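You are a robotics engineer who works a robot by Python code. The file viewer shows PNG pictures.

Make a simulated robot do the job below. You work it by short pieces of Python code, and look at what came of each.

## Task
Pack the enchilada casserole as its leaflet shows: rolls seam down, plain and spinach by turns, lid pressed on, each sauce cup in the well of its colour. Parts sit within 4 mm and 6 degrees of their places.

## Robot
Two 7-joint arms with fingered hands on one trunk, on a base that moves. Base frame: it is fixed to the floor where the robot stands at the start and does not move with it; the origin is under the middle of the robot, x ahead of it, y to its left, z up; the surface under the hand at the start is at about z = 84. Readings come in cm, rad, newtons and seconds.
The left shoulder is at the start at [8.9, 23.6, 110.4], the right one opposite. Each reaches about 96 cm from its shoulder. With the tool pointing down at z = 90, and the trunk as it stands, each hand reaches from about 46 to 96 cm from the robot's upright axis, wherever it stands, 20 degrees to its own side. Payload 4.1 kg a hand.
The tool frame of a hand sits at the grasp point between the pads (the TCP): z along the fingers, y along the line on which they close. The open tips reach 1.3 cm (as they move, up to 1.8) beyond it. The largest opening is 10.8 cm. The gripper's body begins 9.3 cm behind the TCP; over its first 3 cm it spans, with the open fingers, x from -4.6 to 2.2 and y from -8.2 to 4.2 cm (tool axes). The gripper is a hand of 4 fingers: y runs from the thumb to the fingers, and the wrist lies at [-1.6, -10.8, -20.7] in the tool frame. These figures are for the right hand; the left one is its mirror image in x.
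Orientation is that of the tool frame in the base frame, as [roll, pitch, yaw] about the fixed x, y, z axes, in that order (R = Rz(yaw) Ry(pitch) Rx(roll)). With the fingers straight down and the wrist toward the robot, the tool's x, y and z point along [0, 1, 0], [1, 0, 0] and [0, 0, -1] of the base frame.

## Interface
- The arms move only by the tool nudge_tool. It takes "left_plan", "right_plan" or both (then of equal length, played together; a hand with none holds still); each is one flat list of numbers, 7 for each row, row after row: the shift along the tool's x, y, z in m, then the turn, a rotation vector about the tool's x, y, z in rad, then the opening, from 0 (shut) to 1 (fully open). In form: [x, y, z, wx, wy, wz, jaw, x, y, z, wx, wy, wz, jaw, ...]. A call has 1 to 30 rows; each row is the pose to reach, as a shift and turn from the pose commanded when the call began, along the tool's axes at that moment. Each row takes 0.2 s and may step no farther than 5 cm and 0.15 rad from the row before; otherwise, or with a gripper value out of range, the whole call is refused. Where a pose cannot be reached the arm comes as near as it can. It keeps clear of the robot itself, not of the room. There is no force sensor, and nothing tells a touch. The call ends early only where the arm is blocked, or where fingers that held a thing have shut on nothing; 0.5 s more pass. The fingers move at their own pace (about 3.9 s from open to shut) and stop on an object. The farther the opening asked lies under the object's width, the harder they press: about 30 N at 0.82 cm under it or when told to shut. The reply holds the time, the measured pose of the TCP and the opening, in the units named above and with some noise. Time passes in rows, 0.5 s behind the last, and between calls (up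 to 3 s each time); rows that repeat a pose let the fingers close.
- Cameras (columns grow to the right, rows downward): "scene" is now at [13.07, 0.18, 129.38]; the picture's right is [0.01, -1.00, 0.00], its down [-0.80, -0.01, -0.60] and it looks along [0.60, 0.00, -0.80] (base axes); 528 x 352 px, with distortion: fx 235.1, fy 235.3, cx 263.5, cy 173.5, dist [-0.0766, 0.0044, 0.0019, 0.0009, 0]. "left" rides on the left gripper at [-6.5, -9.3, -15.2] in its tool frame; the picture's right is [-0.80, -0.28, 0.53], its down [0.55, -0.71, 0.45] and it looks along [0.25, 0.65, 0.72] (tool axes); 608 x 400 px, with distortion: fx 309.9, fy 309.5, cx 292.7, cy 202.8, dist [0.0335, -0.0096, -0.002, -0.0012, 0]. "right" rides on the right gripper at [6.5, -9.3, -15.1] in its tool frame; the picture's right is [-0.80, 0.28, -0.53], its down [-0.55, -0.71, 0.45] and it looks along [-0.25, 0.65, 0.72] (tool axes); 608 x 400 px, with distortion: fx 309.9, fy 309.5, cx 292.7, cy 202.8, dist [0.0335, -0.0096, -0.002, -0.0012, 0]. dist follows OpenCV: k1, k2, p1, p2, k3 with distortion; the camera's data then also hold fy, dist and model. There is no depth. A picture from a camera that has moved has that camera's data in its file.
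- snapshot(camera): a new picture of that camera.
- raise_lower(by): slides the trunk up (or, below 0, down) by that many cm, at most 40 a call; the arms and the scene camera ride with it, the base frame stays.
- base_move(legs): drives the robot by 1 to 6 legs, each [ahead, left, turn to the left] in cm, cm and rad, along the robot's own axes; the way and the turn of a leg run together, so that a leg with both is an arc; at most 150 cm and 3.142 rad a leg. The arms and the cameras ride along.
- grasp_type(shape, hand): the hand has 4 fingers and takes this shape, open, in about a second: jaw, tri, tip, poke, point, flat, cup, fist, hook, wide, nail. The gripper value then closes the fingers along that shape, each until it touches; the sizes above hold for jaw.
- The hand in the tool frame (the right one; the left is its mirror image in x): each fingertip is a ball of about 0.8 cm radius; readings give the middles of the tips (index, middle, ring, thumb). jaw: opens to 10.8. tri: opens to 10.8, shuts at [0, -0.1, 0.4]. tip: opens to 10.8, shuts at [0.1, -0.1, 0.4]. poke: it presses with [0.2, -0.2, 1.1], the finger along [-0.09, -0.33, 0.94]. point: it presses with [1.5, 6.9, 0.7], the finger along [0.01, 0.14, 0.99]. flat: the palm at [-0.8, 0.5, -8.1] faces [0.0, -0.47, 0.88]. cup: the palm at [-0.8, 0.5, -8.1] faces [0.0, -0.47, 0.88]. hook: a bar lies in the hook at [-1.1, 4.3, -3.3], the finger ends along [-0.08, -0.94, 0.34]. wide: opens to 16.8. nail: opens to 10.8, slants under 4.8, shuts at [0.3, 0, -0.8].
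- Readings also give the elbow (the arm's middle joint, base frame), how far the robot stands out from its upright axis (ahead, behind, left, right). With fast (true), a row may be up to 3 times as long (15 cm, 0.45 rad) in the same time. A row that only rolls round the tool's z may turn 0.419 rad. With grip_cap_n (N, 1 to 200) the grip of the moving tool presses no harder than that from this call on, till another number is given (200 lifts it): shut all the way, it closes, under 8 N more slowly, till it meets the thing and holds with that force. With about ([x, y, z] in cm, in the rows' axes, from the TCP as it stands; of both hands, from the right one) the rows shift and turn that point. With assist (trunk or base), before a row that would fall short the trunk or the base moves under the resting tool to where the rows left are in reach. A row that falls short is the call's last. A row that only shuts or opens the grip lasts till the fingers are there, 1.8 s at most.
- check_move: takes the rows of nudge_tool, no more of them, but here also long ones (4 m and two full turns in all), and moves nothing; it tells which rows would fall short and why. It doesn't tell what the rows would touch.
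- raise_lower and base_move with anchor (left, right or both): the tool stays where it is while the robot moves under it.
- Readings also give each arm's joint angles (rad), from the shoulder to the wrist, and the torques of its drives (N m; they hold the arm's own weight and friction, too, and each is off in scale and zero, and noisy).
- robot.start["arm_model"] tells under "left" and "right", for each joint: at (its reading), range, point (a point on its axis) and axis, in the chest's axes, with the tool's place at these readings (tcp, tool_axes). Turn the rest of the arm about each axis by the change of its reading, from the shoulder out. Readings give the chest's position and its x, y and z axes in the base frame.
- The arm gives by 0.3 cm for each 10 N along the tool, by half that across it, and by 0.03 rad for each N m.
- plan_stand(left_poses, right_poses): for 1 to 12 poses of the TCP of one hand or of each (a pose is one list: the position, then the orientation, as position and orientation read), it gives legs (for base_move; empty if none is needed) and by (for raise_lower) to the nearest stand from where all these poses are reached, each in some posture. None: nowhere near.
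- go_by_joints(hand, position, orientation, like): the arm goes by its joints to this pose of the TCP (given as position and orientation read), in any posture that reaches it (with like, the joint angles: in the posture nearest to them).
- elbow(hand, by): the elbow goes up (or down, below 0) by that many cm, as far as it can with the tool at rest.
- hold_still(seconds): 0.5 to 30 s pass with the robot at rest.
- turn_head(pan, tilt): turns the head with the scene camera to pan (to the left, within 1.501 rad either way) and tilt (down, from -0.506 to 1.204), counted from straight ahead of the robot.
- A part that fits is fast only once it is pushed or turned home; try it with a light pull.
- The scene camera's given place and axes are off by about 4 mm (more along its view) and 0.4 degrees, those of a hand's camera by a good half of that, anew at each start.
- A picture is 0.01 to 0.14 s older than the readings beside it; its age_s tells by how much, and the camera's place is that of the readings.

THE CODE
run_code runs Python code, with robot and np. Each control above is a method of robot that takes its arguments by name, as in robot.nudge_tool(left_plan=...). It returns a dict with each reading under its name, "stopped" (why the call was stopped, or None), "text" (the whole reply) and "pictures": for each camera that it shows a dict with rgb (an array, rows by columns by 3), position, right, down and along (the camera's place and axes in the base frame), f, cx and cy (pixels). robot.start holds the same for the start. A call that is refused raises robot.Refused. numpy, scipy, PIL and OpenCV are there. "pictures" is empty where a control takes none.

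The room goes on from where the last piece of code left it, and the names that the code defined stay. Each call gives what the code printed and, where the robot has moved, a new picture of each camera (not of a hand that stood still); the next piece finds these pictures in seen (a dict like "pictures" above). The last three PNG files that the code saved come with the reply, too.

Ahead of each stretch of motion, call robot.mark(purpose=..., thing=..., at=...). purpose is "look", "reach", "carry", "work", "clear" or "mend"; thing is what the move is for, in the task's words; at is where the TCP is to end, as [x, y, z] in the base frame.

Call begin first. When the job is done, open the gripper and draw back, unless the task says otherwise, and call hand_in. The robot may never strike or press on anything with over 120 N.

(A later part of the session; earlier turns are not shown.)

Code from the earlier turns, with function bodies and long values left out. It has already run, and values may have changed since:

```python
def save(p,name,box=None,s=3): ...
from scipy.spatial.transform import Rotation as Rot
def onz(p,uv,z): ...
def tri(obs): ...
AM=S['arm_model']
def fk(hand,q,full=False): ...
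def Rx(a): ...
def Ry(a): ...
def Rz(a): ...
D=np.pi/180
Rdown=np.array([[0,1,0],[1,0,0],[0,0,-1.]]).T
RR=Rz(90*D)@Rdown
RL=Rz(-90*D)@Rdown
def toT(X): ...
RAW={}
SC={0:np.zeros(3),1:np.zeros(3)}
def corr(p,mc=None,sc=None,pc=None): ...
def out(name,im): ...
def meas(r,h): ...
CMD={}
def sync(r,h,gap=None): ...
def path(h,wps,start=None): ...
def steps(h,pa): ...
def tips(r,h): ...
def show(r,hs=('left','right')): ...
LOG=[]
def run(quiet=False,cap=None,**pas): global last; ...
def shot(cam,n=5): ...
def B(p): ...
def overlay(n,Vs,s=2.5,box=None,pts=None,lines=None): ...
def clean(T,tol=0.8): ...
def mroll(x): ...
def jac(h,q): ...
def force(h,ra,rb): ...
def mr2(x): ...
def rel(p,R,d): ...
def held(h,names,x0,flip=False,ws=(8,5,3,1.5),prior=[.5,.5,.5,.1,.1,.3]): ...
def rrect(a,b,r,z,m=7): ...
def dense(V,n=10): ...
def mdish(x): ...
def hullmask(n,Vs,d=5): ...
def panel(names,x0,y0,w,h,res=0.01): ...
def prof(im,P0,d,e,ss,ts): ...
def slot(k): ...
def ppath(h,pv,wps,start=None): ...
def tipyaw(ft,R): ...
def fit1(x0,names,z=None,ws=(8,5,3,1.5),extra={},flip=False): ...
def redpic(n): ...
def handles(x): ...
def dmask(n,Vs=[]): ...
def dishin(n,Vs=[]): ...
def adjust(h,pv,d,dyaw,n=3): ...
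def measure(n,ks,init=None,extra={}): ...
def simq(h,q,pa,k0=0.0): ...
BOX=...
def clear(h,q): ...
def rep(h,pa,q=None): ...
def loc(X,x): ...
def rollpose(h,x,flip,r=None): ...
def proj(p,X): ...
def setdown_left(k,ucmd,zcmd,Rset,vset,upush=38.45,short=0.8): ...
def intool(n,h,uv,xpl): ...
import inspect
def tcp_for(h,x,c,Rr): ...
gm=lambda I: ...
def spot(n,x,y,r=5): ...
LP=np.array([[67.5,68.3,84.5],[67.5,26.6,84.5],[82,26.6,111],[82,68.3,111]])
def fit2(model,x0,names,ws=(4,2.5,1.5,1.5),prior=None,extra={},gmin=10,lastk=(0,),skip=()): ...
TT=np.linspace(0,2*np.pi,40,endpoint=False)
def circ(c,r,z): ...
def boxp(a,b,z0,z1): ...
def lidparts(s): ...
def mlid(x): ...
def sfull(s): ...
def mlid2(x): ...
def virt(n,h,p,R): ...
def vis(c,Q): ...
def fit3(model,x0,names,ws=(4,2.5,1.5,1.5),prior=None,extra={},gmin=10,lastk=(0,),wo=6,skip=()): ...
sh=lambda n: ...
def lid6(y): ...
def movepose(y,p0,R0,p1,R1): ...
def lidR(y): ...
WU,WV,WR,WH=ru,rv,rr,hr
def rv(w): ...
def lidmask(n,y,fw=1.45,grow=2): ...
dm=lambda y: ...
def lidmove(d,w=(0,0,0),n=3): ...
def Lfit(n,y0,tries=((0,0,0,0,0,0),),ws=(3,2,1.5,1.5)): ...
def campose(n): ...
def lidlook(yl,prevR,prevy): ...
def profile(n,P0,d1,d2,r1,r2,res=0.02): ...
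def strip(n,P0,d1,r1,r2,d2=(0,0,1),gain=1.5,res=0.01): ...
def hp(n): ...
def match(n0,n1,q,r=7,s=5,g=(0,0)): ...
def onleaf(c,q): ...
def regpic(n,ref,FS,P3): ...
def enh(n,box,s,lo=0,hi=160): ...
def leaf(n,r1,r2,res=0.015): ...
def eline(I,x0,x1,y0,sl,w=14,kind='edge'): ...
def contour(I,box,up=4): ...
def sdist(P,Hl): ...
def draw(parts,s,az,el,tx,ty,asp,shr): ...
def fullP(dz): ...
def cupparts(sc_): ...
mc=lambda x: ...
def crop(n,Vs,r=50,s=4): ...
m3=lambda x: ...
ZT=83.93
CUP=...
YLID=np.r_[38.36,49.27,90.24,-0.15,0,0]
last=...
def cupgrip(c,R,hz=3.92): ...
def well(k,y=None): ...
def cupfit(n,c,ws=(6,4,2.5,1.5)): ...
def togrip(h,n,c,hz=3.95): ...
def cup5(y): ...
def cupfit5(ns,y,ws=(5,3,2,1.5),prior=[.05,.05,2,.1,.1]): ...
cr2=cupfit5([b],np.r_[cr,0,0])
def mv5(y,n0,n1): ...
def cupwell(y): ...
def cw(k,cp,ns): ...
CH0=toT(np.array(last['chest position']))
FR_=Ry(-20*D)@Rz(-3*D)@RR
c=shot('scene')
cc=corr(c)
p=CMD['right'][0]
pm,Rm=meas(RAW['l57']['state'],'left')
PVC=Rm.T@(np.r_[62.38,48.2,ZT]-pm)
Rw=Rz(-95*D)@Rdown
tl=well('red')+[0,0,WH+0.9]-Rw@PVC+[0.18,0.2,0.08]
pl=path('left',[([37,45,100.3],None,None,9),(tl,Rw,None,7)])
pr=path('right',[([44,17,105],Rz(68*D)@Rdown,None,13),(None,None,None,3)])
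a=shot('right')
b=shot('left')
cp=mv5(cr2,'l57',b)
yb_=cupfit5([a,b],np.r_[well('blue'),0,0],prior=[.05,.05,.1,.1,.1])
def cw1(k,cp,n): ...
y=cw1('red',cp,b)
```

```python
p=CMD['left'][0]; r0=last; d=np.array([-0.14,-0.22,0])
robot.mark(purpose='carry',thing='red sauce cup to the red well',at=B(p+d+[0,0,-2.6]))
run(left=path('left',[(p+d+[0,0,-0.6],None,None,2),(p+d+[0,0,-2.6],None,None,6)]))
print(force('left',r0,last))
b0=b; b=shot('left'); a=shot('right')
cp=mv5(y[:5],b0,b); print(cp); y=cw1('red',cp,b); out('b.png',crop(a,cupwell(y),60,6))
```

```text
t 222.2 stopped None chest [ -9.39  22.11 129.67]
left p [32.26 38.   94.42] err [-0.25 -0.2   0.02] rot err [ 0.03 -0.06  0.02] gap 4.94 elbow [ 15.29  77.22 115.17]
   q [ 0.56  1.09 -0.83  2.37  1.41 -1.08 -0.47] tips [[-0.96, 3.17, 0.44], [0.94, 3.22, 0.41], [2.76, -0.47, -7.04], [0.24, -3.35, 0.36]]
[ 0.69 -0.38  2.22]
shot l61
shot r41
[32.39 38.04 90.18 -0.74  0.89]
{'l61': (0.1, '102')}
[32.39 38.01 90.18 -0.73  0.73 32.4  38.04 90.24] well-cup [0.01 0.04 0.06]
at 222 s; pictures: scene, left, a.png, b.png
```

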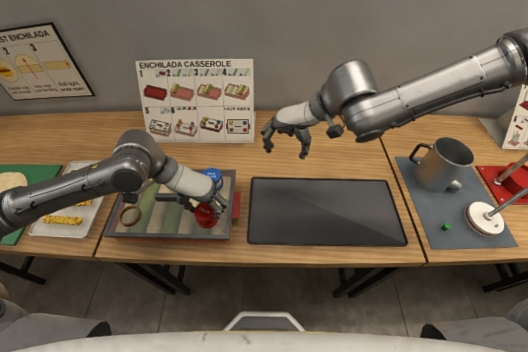

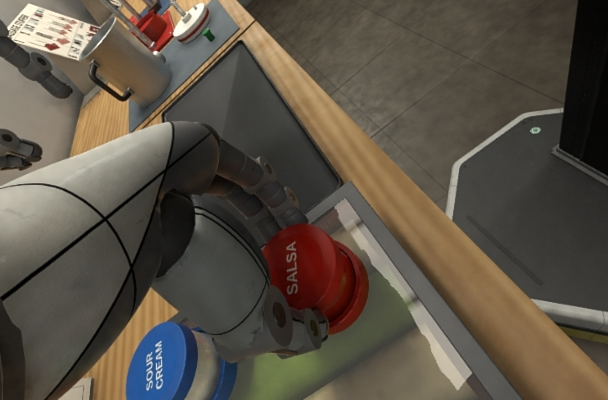

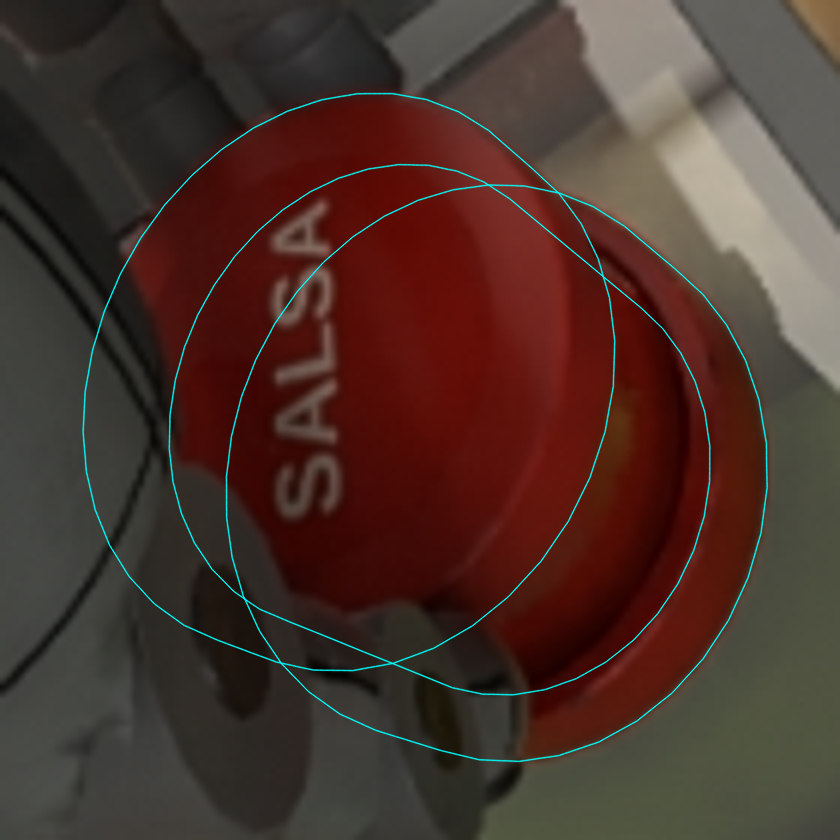

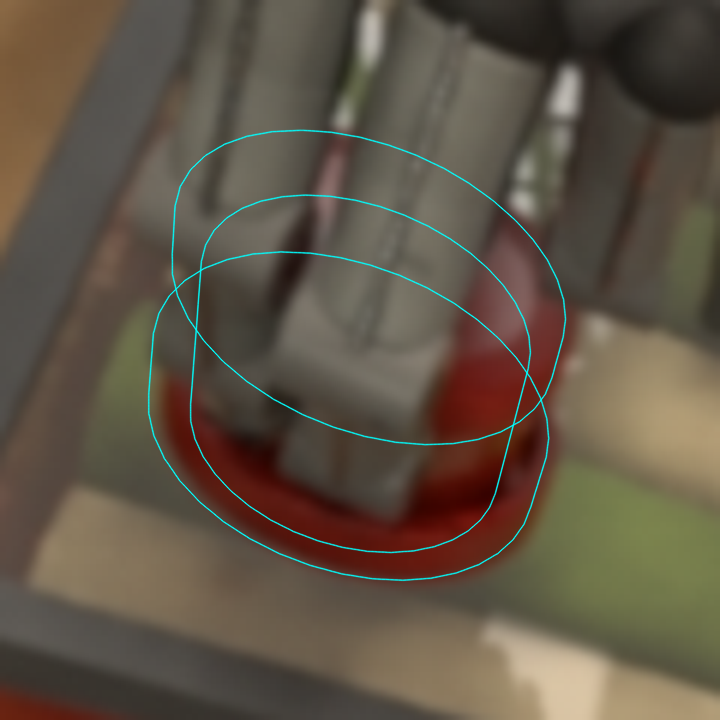

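```python
FR_=Rz(-23*D)@Ry(-18*D)@RR; FL_=Rz(23*D)@Ry(-18*D)@RL
p=CMD['left'][0]
pl=path('left',[(p+[0,0,-0.1],None,None,1),(None,None,None,3),(p+[0,0,2.5],None,None,2),(p+[1.5,0.3,5.5],None,None,2),([47,41,104],FL_,None,8)])
for w in pl[1:]: w[2]=7.0
print(steps('left',pl))
robot.mark(purpose='clear',thing='red sauce cup',at=B(pl[-1][0]))
run(left=pl)
a=shot('right'); b=shot('left'); c=shot('scene')
y=cw('red',np.r_[well('red'),0,0],[a,b])
CH0=toT(np.array(last['chest position'])); dB=np.array([9,-23,0]); CH=CH0+dB
for h,k,R in(('left','yellow',FL_),('right','brown',FR_)):
    s=[CMD[h][0]+dB,CMD[h][1],7]; g_=cupgrip(CUP[k],R); p2=path(h,[(g_+[-4,0,8],R,None,13),(g_,None,None,5)],start=s); rep(h,p2); print(simq(h,last[h+'_joint angles'],p2)[::3].round(2))
CH=CH0.copy()
```

```text
(16, np.float64(2.24), 0.103)
t 226.8 stopped None chest [ -9.36  22.11 129.66]
left p [ 46.79  40.97 103.89] err [-0.21 -0.03 -0.11] rot err [0.01 0.33 0.02] gap 7.08 elbow [ 17.73  76.24 117.24]
   q [ 0.66  1.07 -0.74  2.32  0.96 -1.12 -0.01] tips [[-0.99, 4.25, 0.48], [0.86, 4.33, 0.42], [2.68, -0.68, -6.05], [0.48, -4.36, 0.34]]
shot r42
shot l62
shot sc25
{'r42': (0.12, [0.01, -0.04, -0.05]), 'l62': (0.17, [-0.01, 0.04, 0.03])}
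[32.54 38.1  90.36 -0.18 -0.25 32.55 38.25 90.15] well-cup [ 0.01  0.14 -0.22]
  left q [ 1.03  0.41 -0.95  1.    1.16 -0.78 -0.64] elbow [ 41.92  29.56 114.01] margin 0.22 err 0.000 clear 5.1
[[  0.69   1.05  -0.74   2.29   0.97  -1.13  -0.01  28.21  52.49 117.24   0.22   0.  ]
 [  0.78   0.94  -0.79   2.13   0.97  -1.13  -0.06  31.85  49.11 116.24   0.38   0.  ]
 [  0.87   0.8   -0.85   1.9    0.97  -1.09  -0.14  35.76  44.47 115.53   0.61   0.  ]
 [  0.95   0.67  -0.89   1.63   1.    -1.02  -0.26  38.95  39.49 115.39   0.89   0.  ]
 [  1.     0.57  -0.92   1.39   1.05  -0.94  -0.39  40.83  35.52 115.43   0.97   0.  ]
 [  1.02   0.46  -0.94   1.13   1.11  -0.83  -0.55  41.64  31.6  114.41   0.86   0.  ]]
  right q [ 1.55  0.46 -2.56  1.    1.04  0.34  0.7 ] elbow [ 46.37 -29.4  129.69] margin 0.00 err 0.007 clear 8.2
[[  1.75   1.01  -1.99   2.21   1.03  -0.37   0.7   38.92 -44.67 143.03   0.31   0.  ]
 [  1.74   0.99  -2.03   2.08   1.07  -0.33   0.56  39.29 -44.27 142.71   0.43   0.  ]
 [  1.72   0.94  -2.06   1.89   1.13  -0.25   0.41  40.5  -43.01 141.36   0.5    0.  ]
 [  1.69   0.84  -2.14   1.66   1.26  -0.14   0.23  42.44 -40.1  139.73   0.43   0.  ]
 [  1.77   0.61  -2.49   1.43   1.38   0.17   0.31  45.04 -32.19 140.06   0.08   0.  ]
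 [  1.63   0.49  -2.57   1.14   1.17   0.3    0.57  46.35 -29.7  133.34   0.     0.  ]]
at 227 s; pictures: scene, left, a.png
```

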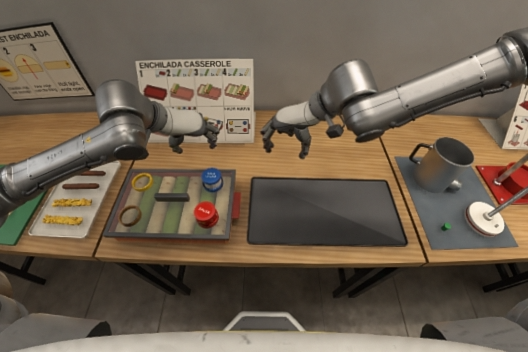

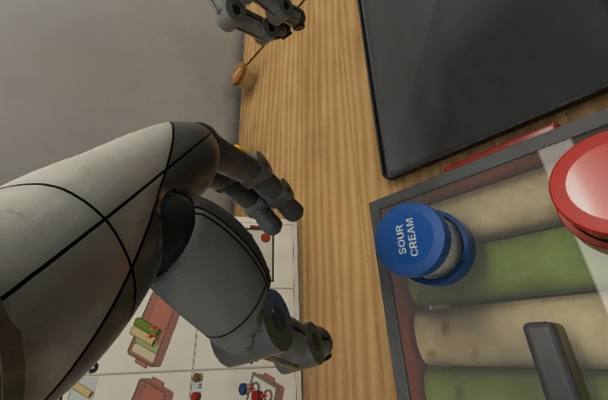

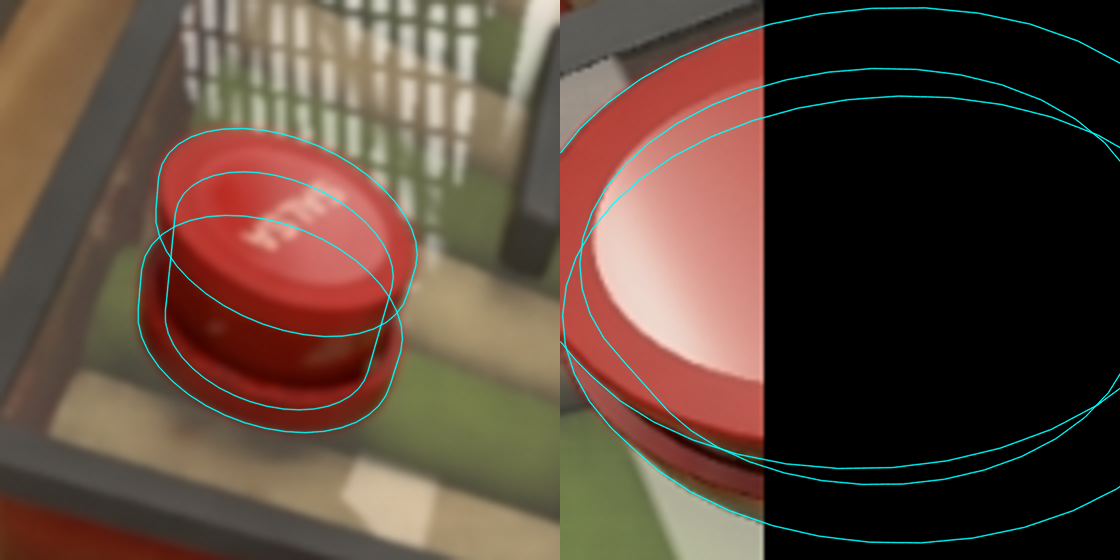

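```python
save(RAW['sc0'],'a.png',None,2.2); save(RAW['l27'],'b.png',None,2)
def swivel(h,q,z):
    q=np.array(q,float); p0,R0=fk(h,q)
    for i in range(400):
        e=fk(h,q,True)[2][3][2]+CH[2]
        if abs(e-z)<0.3: break
        J=jac(h,q); nv=np.linalg.svd(J)[2][-1]; e2=fk(h,q+0.01*nv,True)[2][3][2]+CH[2]
        q=q+0.015*nv*np.sign((e2-e)*(z-e)); pc,Rc=fk(h,q); q=q+np.linalg.pinv(J)@np.r_[(p0-pc)/100,Rot.from_matrix(R0@Rc.T).as_rotvec()]
    return q
for z in (132,128,124):
    CH=CH0.copy(); q=swivel('right',last['right_joint angles'],z); CH=CH0+dB
    s=[CMD['right'][0]+dB,CMD['right'][1],7]; g_=cupgrip(CUP['brown'],FR_); p2=path('right',[(g_+[-4,0,8],FR_,None,13),(g_,None,None,5)],start=s); print(simq('right',q,p2)[[0,8,-1]].round(2)); rep('right',p2,q)
CH=CH0.copy()
```

```text
[[  1.36   1.03  -1.46   2.22   1.18  -0.74   0.42  38.19 -48.51 132.47   0.29   0.  ]
 [  1.34   0.94  -1.52   1.74   1.26  -0.59  -0.02  40.01 -46.07 130.36   0.77   0.  ]
 [  1.22   0.6   -1.46   1.05   1.63  -0.51  -0.67  43.63 -36.05 121.65   1.     0.  ]]
  right q [ 1.22  0.6  -1.46  1.05  1.63 -0.51 -0.67] elbow [ 43.63 -36.05 121.65] margin 0.29 err 0.000 clear 8.2
[[  1.22   1.    -1.28   2.22   1.19  -0.87   0.36  37.78 -48.88 128.36   0.29   0.  ]
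 [  1.22   0.92  -1.34   1.74   1.23  -0.71  -0.08  39.38 -46.54 126.72   0.77   0.  ]
 [  1.16   0.59  -1.33   1.05   1.52  -0.58  -0.66  43.   -36.29 119.77   0.99   0.  ]]
  right q [ 1.16  0.59 -1.33  1.05  1.52 -0.58 -0.66] elbow [ 43.   -36.29 119.77] margin 0.29 err 0.000 clear 7.8
[[  1.1    0.96  -1.12   2.22   1.19  -0.99   0.31  37.32 -48.7  124.48   0.3    0.  ]
 [  1.11   0.88  -1.18   1.73   1.19  -0.82  -0.14  38.79 -46.46 123.39   0.78   0.  ]
 [  1.11   0.57  -1.2    1.04   1.43  -0.65  -0.68  42.39 -36.21 117.95   0.97   0.  ]]
  right q [ 1.11  0.57 -1.2   1.04  1.43 -0.65 -0.68] elbow [ 42.39 -36.21 117.95] margin 0.30 err 0.000 clear 7.2
at 227 s; pictures: a.png, b.png
```

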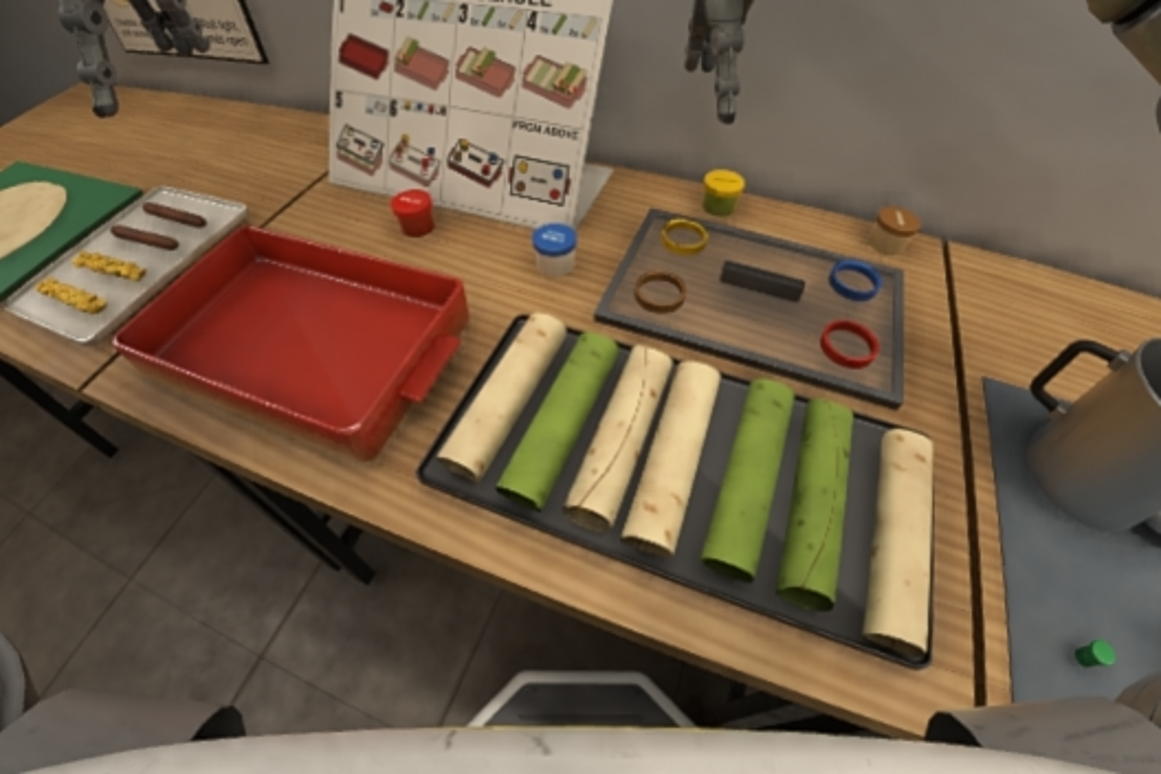

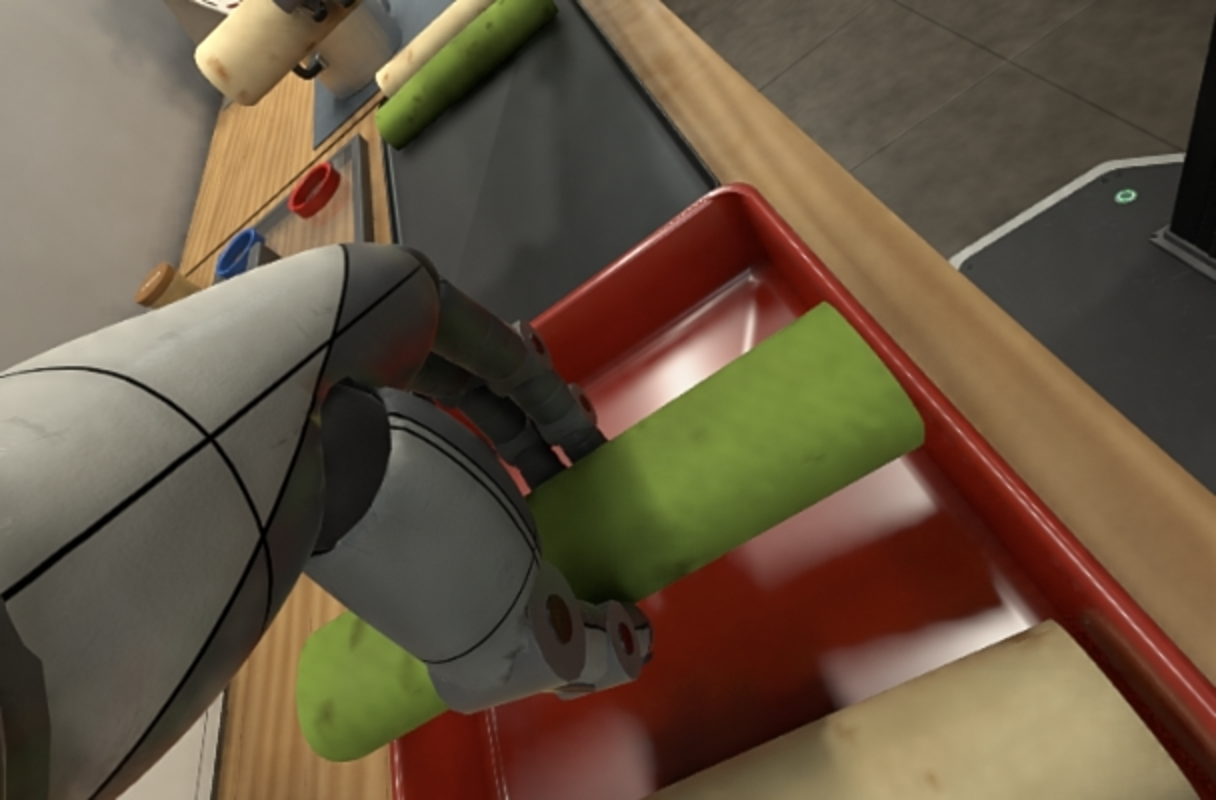

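```python
print(BOX)
save(RAW['sc25'],'a.png',(400,60,528,260),5)
pt_=np.array([[42,-62,112.]]); res=[]
for n in RAW:
    if n.endswith('R'): continue
    c_=corr(n); z=(pt_[0]-c_['position'])@c_['along']; uv=proj(c_,pt_)[0]; H_,W_=c_['rgb'].shape[:2]
    if z>5 and 0<uv[0]<W_ and 0<uv[1]<H_: res.append((n,uv.round().tolist()))
print(res)
save(RAW['l61'],'b.png',(0,0,300,120),4)
cc=corr('sc25'); print([onz(cc,q,86.5).round(0) for q in ((500,181),(476,166),(497,202))])
```

```text
[([22, -150, 80], [88, 150, 84.2]), ([27, -19, 84], [49, 13, 88.3]), ([27, 32, 84], [50, 67, 89.6]), ([28, -53, 84], [40, -41, 88]), ([32.7, -48.3, 84], [34.7, -46.3, 107]), ([47, -45, 84], [61, -27, 100]), ([87.5, -200, 0], [100, 200, 200]), ([67, 26, 84], [88, 69, 90]), ([71, 26, 84], [88, 69, 97]), ([75, 26, 84], [88, 69, 104]), ([79, 26, 84], [88, 69, 111])]
[('l11', [176.0, 35.0]), ('l17', [490.0, 393.0]), ('l18', [490.0, 393.0]), ('l19', [494.0, 392.0]), ('l20', [494.0, 391.0]), ('l39', [495.0, 391.0]), ('l40', [498.0, 394.0]), ('l41', [498.0, 394.0])]
[array([ 48., -62.,  86.]), array([ 55., -56.,  86.]), array([ 39., -55.,  86.])]
at 227 s; pictures: a.png, b.png
```

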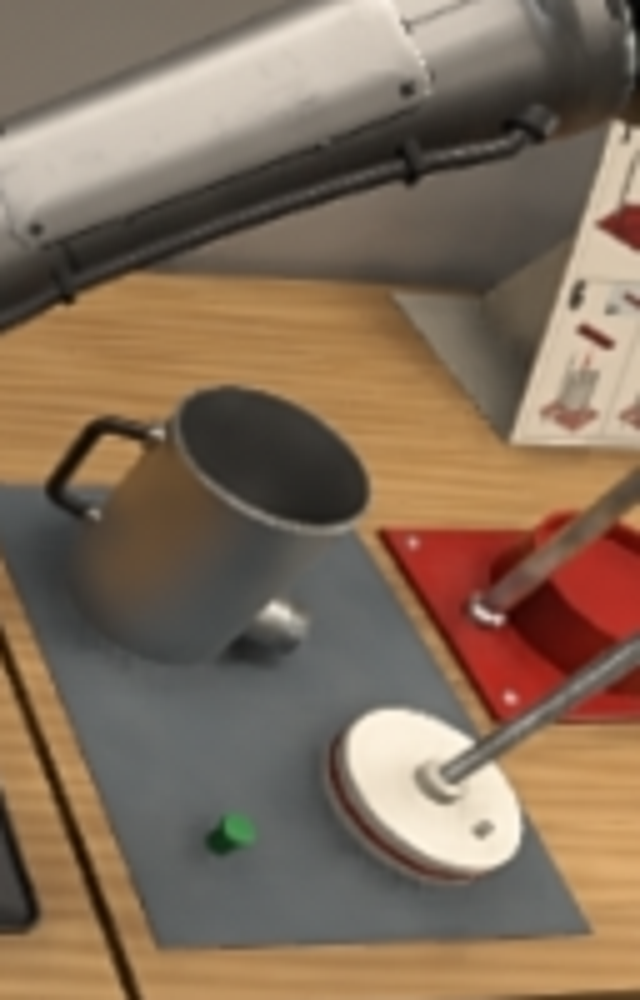

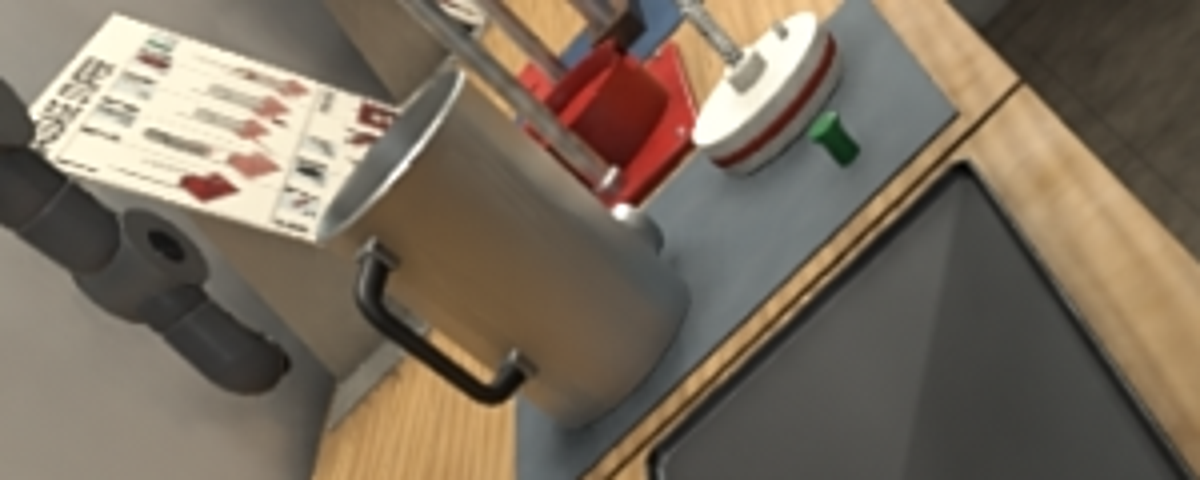

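```python
robot.mark(purpose='reach',thing='yellow and brown sauce cups',at=B(cupgrip(CUP['brown'],FR_)))
last=robot.elbow(hand='right',by=-12); LOG.append(last); show(last,['right'])
last=robot.base_move(legs=[[9.5,-22.5,0]]); LOG.append(last); show(last,['left','right']); print(last['text'][:200], {k:v for k,v in last.items() if 'robot' in k or 'base' in k or 'stand' in k})
CH=toT(np.array(last['chest position']))
for h in('left','right'): sync(last,h,7.0)
STAND=2; SC[2]=SC.get(1,np.zeros(3)).copy(); print(SC)
a=shot('right'); b=shot('left'); c=shot('scene')
out('a.png',overlay(c,m3(CUP['yellow'])+m3(CUP['brown'])+lid6(YLID),2.4))
```

```text
t 228.1 stopped None chest [ -9.56  22.15 129.57]
right p [ 44.12  16.89 105.11] err [ 0.12 -0.11  0.11] rot err [ 0.28  0.14 -0.09] gap 7.09 elbow [ 29.11 -25.54 131.43]
   q [ 1.33  1.03 -1.44  2.23  1.18 -0.75  0.43] tips [[1.02, 4.23, 0.37], [-0.99, 4.34, 0.38], [-2.67, -0.79, -5.98], [-0.54, -4.34, 0.28]]
t 230.3 stopped None chest [  0.05  -0.27 129.62]
left p [ 56.3   18.63 103.9 ] err [  9.3  -22.37  -0.1 ] rot err [-0.01  0.25  0.12] gap 7.08 elbow [ 27.09  53.64 117.36]
   q [ 0.67  1.07 -0.74  2.32  0.96 -1.12 -0.01] tips [[-0.99, 4.25, 0.48], [0.86, 4.33, 0.42], [2.68, -0.68, -6.05], [0.48, -4.36, 0.34]]
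right p [ 53.7   -5.45 105.11] err [  9.7  -22.45   0.11] rot err [0.34 0.3  0.14] gap 7.09 elbow [ 38.57 -47.97 131.8 ]
   q [ 1.34  1.03 -1.44  2.23  1.18 -0.75  0.44] tips [[1.02, 4.23, 0.37], [-0.99, 4.34, 0.38], [-2.67, -0.79, -5.98], [-0.54, -4.34, 0.28]]
time_s: 230.3
left_position: [59.28, -1.75, 103.9]
left_orientation: [-3.14, -0.31, 0.054]
left_finger_gap: 7.08
left_shape: tri
left_fingertips: [[-0.99, 4.25, 0.48], [0.86, 4.33, 0.42], [2.68, -0.68 {'robot x, y, heading': [-0.48, -0.25, -0.344], 'stands out': [61.1, 28.9, 61.7, 55.1]}
{0: array([ 0.02, -0.09, -0.  ]), 1: array([0., 0., 0.]), 2: array([0., 0., 0.])}
shot r43
shot l63
shot sc26
at 230 s; pictures: scene, right, left, a.png
```

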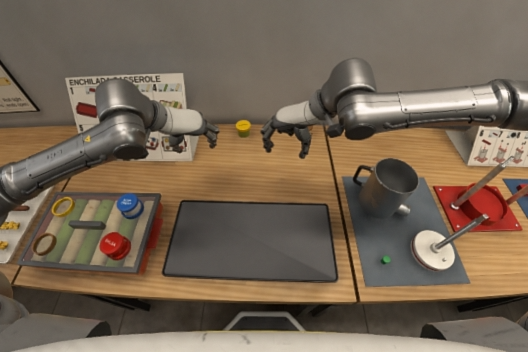

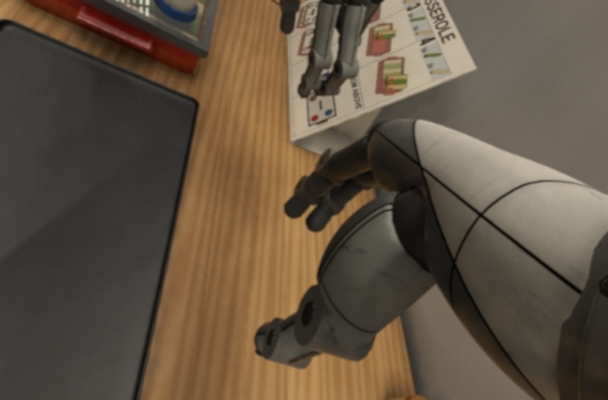

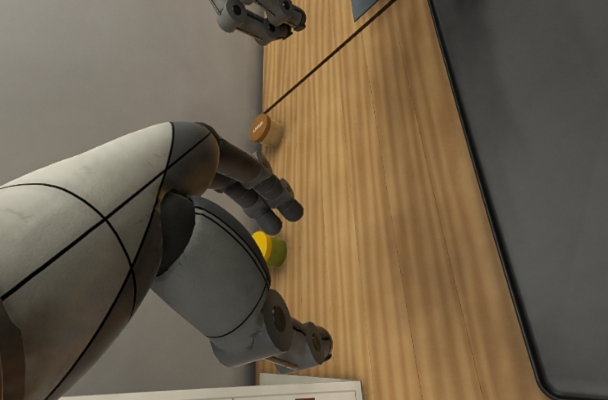

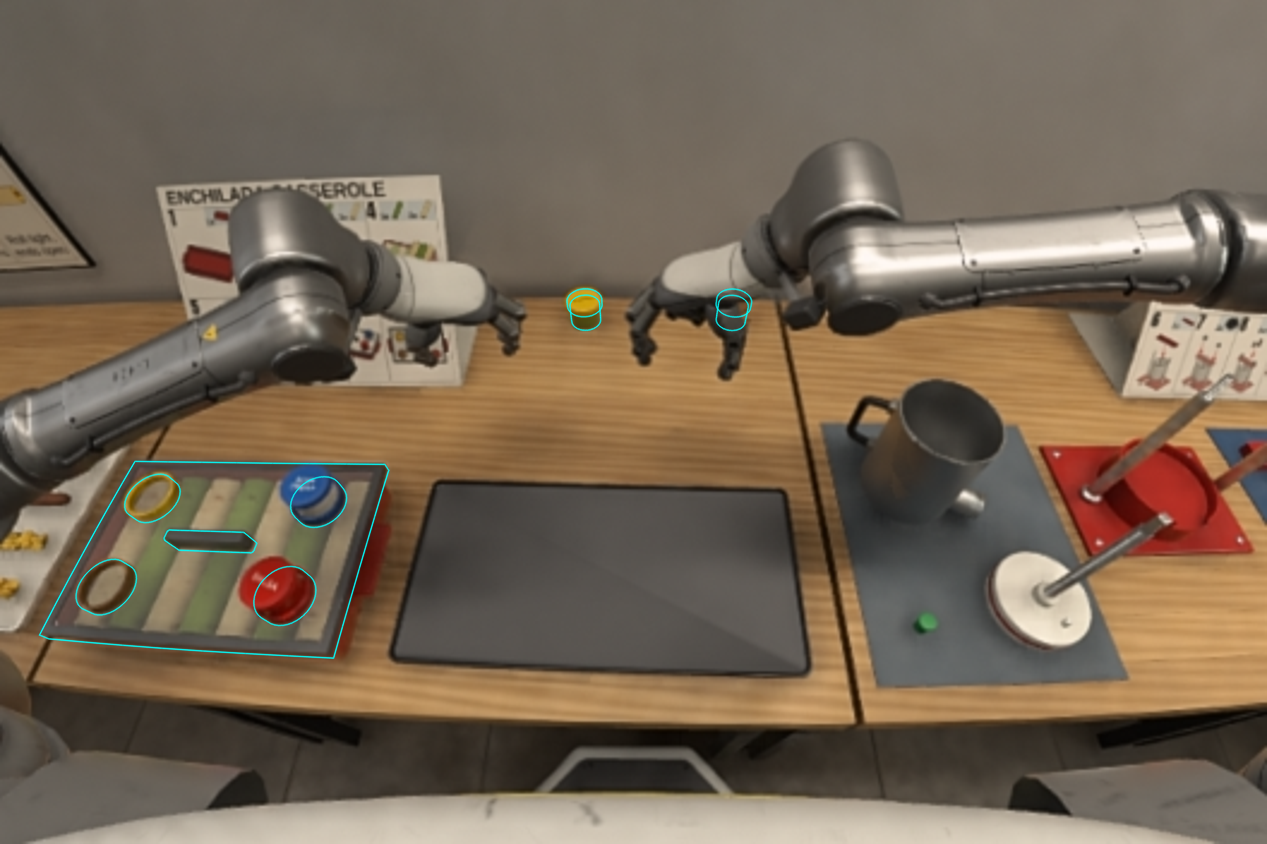

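```python
def cyl(c,ax,r,t0,t1):
    ax=ax/np.linalg.norm(ax); e=np.cross(ax,[0.3,0.5,0.8]); e/=np.linalg.norm(e); f_=np.cross(ax,e)
    return np.concatenate([c+t*ax+r*(np.cos(TT)[:,None]*e+np.sin(TT)[:,None]*f_) for t in(t0,t1)])
HS={}
for h in('left','right'):
    m_=AM[h]; Rt=np.array(m_['tool_axes']).T; ax=Rt.T@np.array(m_['axis'][6]); c7=Rt.T@(np.array(m_['point'][6])-m_['tcp']); print(h,ax,c7)
    sg=1 if h=='left' else -1; ax=ax*np.sign(ax[0]*sg); HS[h]=[cyl(np.array([1.6*sg,-10.8,-20.7]),ax,4.3,-2,6.5)]
Vs=[V@meas(last,h)[1].T+meas(last,h)[0] for h in HS for V in HS[h]]
out('a.png',overlay('sc26',Vs+[LP],4,(60,40,400,190),pts=np.array([fk(h,last[h+'_joint angles'],True)[2][k]+CH for h in HS for k in(5,6)])))
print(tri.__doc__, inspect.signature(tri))
```

```text
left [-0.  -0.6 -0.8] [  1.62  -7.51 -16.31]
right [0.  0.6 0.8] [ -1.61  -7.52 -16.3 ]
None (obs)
at 230 s; pictures: a.png
```

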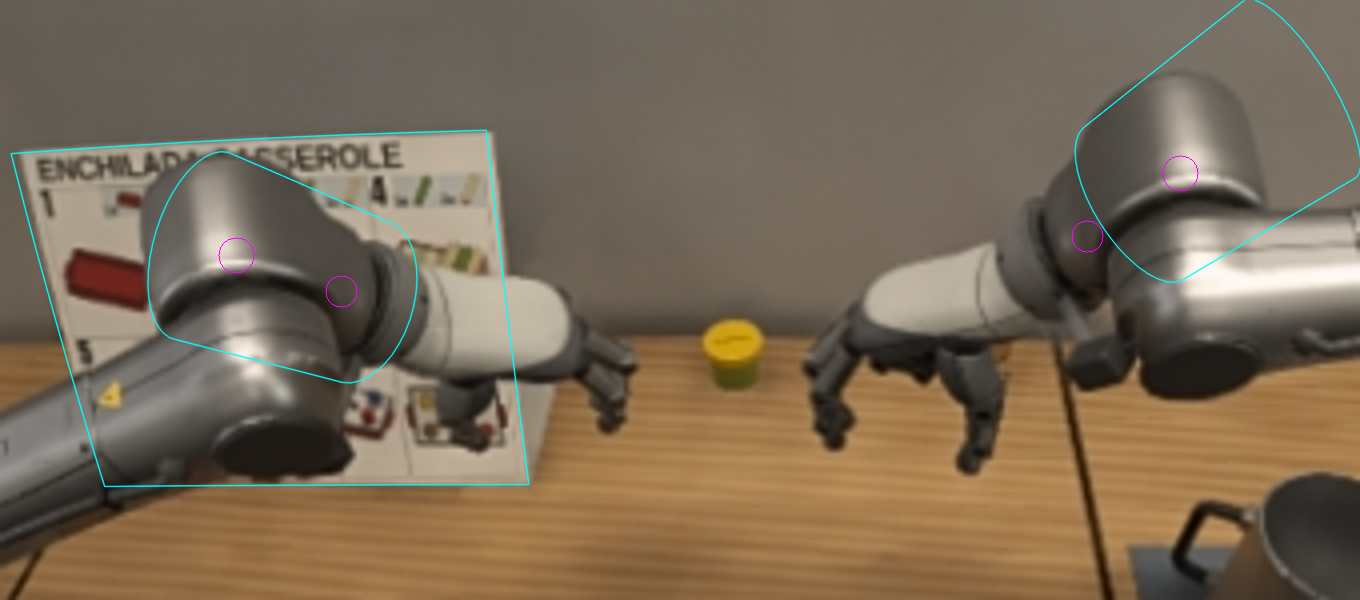

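```python
gl=cupgrip(CUP['yellow'],FL_); gr=cupgrip(CUP['brown'],FR_)
pl=path('left',[(gl+[-6,0.5,8],FL_,None,11),(gl+[-0.6,0.1,3],None,None,5)])
pr=path('right',[(gr+[-6,0.5,8],FR_,None,11),(gr+[-0.8,0,3],None,None,5)])
rep('left',pl); rep('right',pr); print(steps('left',pl),steps('right',pr))
robot.mark(purpose='reach',thing='yellow and brown sauce cups',at=B(gr))
run(left=pl,right=pr)
a=shot('right'); b=shot('left')
cg=cupfit(a,CUP['brown'],(8,5,3,1.5)); cy=cupfit(b,CUP['yellow'],(8,5,3,1.5)); print(cg,cy)
out('a.png',overlay(a,m3(cg),2,pts=tips(last,'right'),lines=[np.linspace([88,-40,84],[88,30,84],30)])); out('b.png',overlay(b,m3(cy),2,pts=tips(last,'left'),lines=[np.linspace([88,-40,84],[88,20,84],30)]))
```

```text
left q [ 1.03  0.46 -0.95  1.13  1.11 -0.84 -0.54] elbow [ 42.17  32.06 114.55] margin 0.22 err 0.000 clear 5.5
  right q [ 1.26  0.69 -1.5   1.2   1.56 -0.5  -0.53] elbow [ 43.56 -38.25 124.06] margin 0.30 err 0.000 clear 9.0
(16, np.float64(2.62), 0.001) (16, np.float64(2.93), 0.04)
t 234.5 stopped None chest [  0.22  -0.23 129.7 ]
left p [81.83  8.48 91.33] err [0.03 0.   0.12] rot err [0.01 0.2  0.12] gap 7.08 elbow [ 42.    31.89 114.32]
   q [ 1.03  0.45 -0.94  1.13  1.1  -0.84 -0.54] tips [[-0.99, 4.25, 0.48], [0.86, 4.33, 0.42], [2.68, -0.68, -6.05], [0.48, -4.36, 0.34]]
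right p [ 81.54 -15.77  91.15] err [-0.1   0.03 -0.06] rot err [-0.12 -0.19  0.1 ] gap 7.09 elbow [ 43.5  -38.14 124.17]
   q [ 1.26  0.7  -1.53  1.21  1.55 -0.47 -0.51] tips [[1.02, 4.23, 0.37], [-0.99, 4.34, 0.38], [-2.67, -0.79, -5.98], [-0.54, -4.34, 0.28]]
shot r44
shot l64
{'r44': (0.43, '10')}
{'l64': (0.29, '10')}
[ 82.71 -15.93  83.92] [82.59  8.46 83.98]
at 235 s; pictures: scene, right, left, a.png, b.png
```

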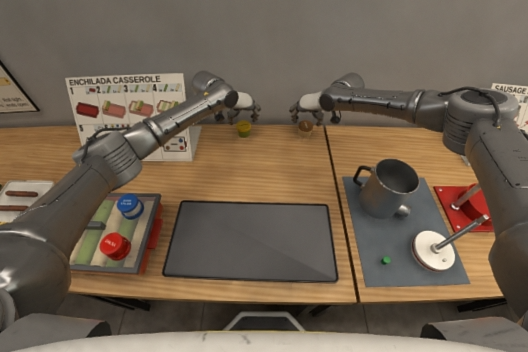

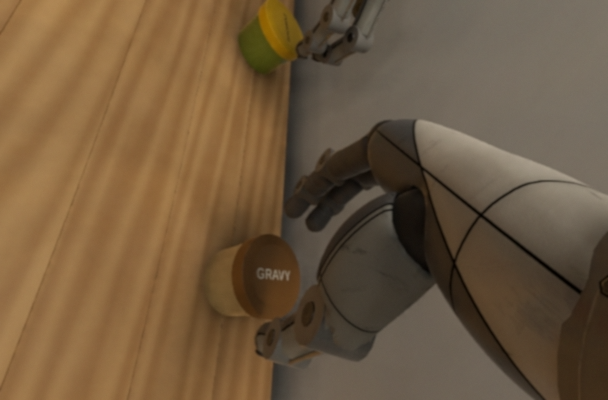

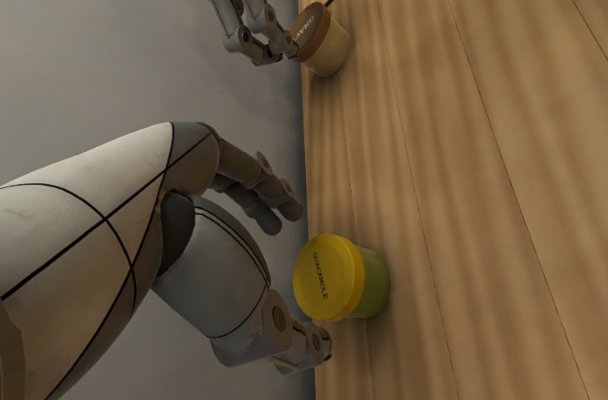

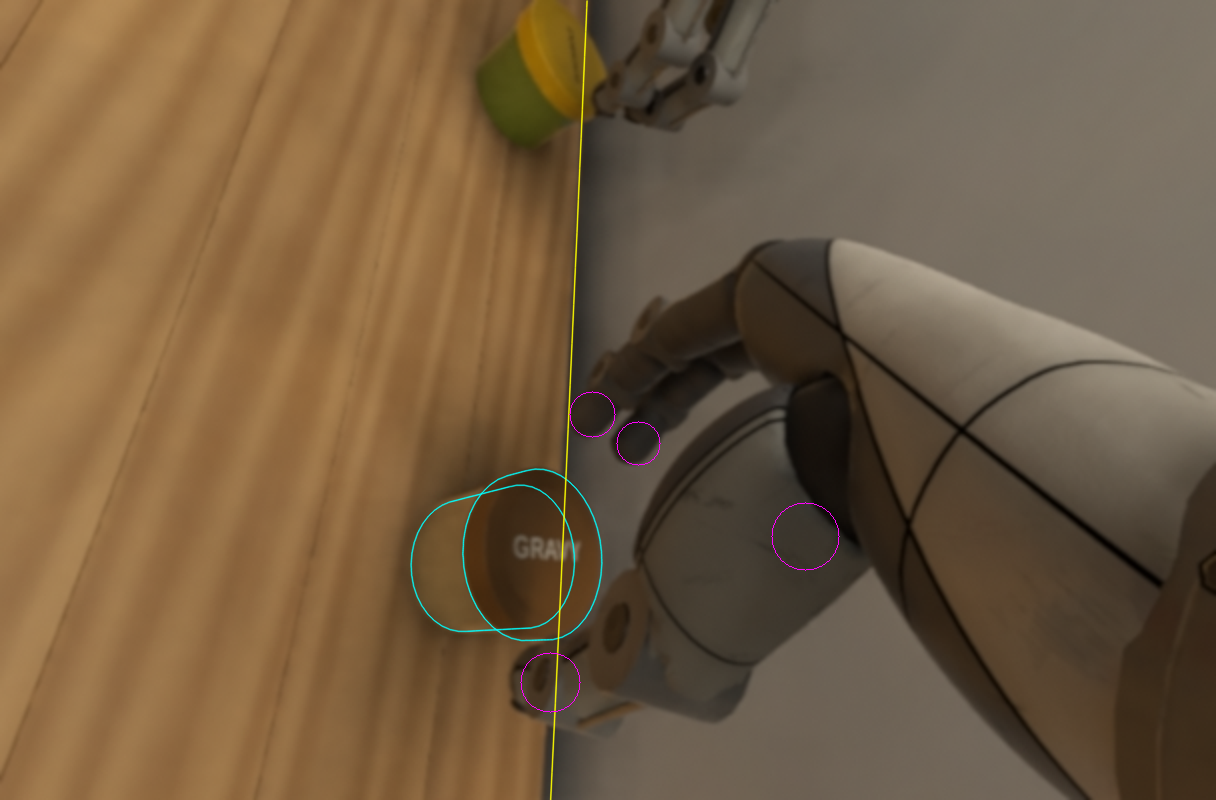

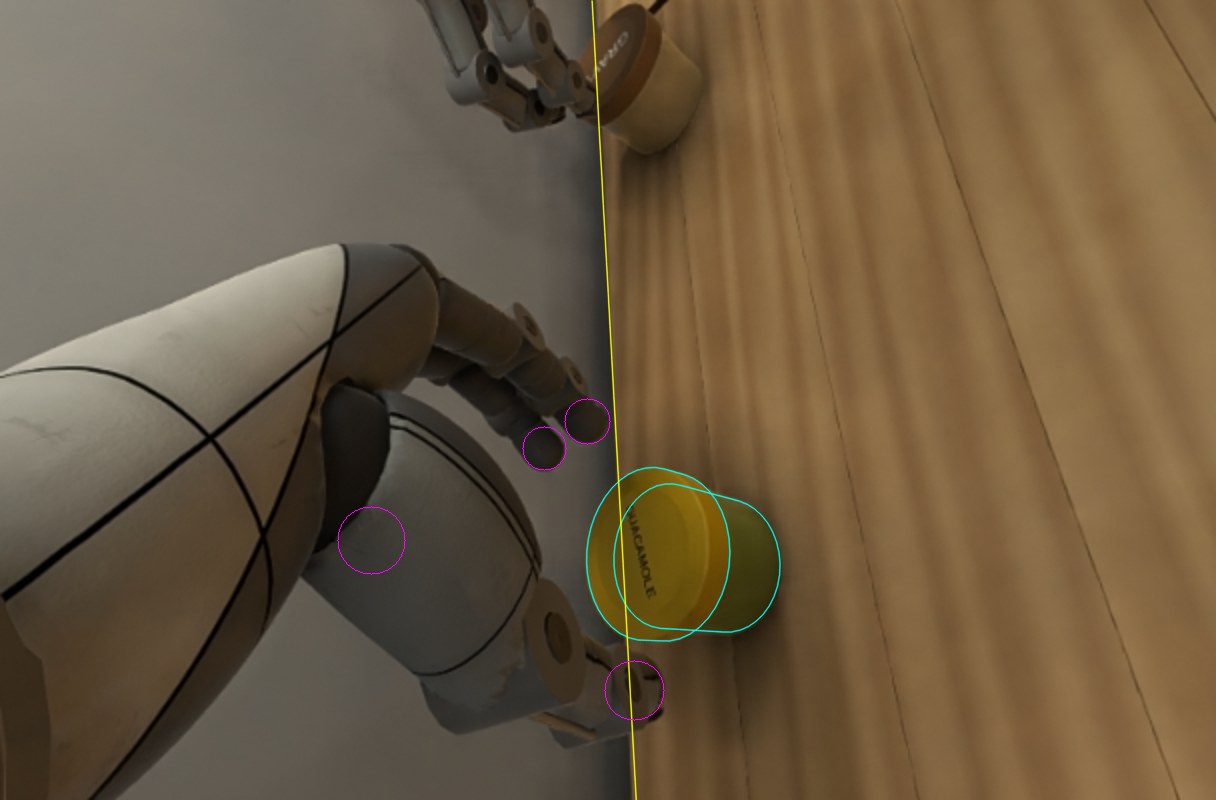

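```python
dl=togrip('left',b,cy,3.9); dr=togrip('right',a,cg,3.9); print(dl,dr)
pl=path('left',[(CMD['left'][0]+dl,None,6.6,5),(None,None,0,1),(None,None,0,1)])
pr=path('right',[(CMD['right'][0]+dr,None,6.6,5),(None,None,0,1),(None,None,0,1)])
r0=last; run(left=pl,right=pr,cap=10); print(force('left',r0,last),force('right',r0,last))
a=shot('right'); b=shot('left')
cg2=cupfit5([a],np.r_[cg,0,0],prior=[.05,.05,10,.3,.3]); cy2=cupfit5([b],np.r_[cy,0,0],prior=[.05,.05,10,.3,.3]); print(cg2,cy2)
print(tips(last,'right'),tips(last,'left'))
out('a.png',np.concatenate([crop(a,cup5(cg2),70,4),crop(b,cup5(cy2),70,4)],1))
aG,bY=a,b
```

```text
[ 0.48 -0.13 -3.15] [ 0.88 -0.04 -3.04]
t 238.2 stopped None chest [  0.24  -0.22 129.7 ]
left p [82.13  8.57 88.1 ] err [-0.14  0.23  0.04] rot err [0.13 0.06 0.03] gap 5.03 elbow [ 41.73  30.4  112.97]
   q [ 1.02  0.41 -0.95  1.03  1.12 -0.79 -0.61] tips [[-0.9, 3.1, 0.43], [1.0, 3.32, 0.39], [2.69, -0.53, -7.09], [0.23, -3.44, 0.28]]
right p [ 82.41 -15.67  88.24] err [-0.11  0.17  0.06] rot err [-0.12 -0.19  0.1 ] gap 5.03 elbow [ 43.79 -36.05 122.02]
   q [ 1.22  0.63 -1.49  1.09  1.61 -0.48 -0.63] tips [[0.96, 3.15, 0.39], [-0.83, 3.21, 0.35], [-2.83, -0.39, -7.14], [-0.29, -3.55, 0.32]]
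[-1.18  0.98  0.52] [-0.44 -1.    0.01]
shot r45
shot l65
{'r45': (0.13, '10')}
{'l65': (0.19, '10')}
[ 82.51 -15.86  83.95   2.37   0.22] [82.28  8.45 84.02  3.07 -0.8 ]
[[ 82.91 -12.46  87.57]
 [ 84.49 -13.06  88.17]
 [ 82.68 -16.2   95.91]
 [ 81.37 -19.09  88.03]] [[82.68  5.43 87.41]
 [84.42  5.93 88.03]
 [82.27  9.18 95.68]
 [81.07 11.85 87.91]]
at 238 s; pictures: scene, right, left, a.png
```

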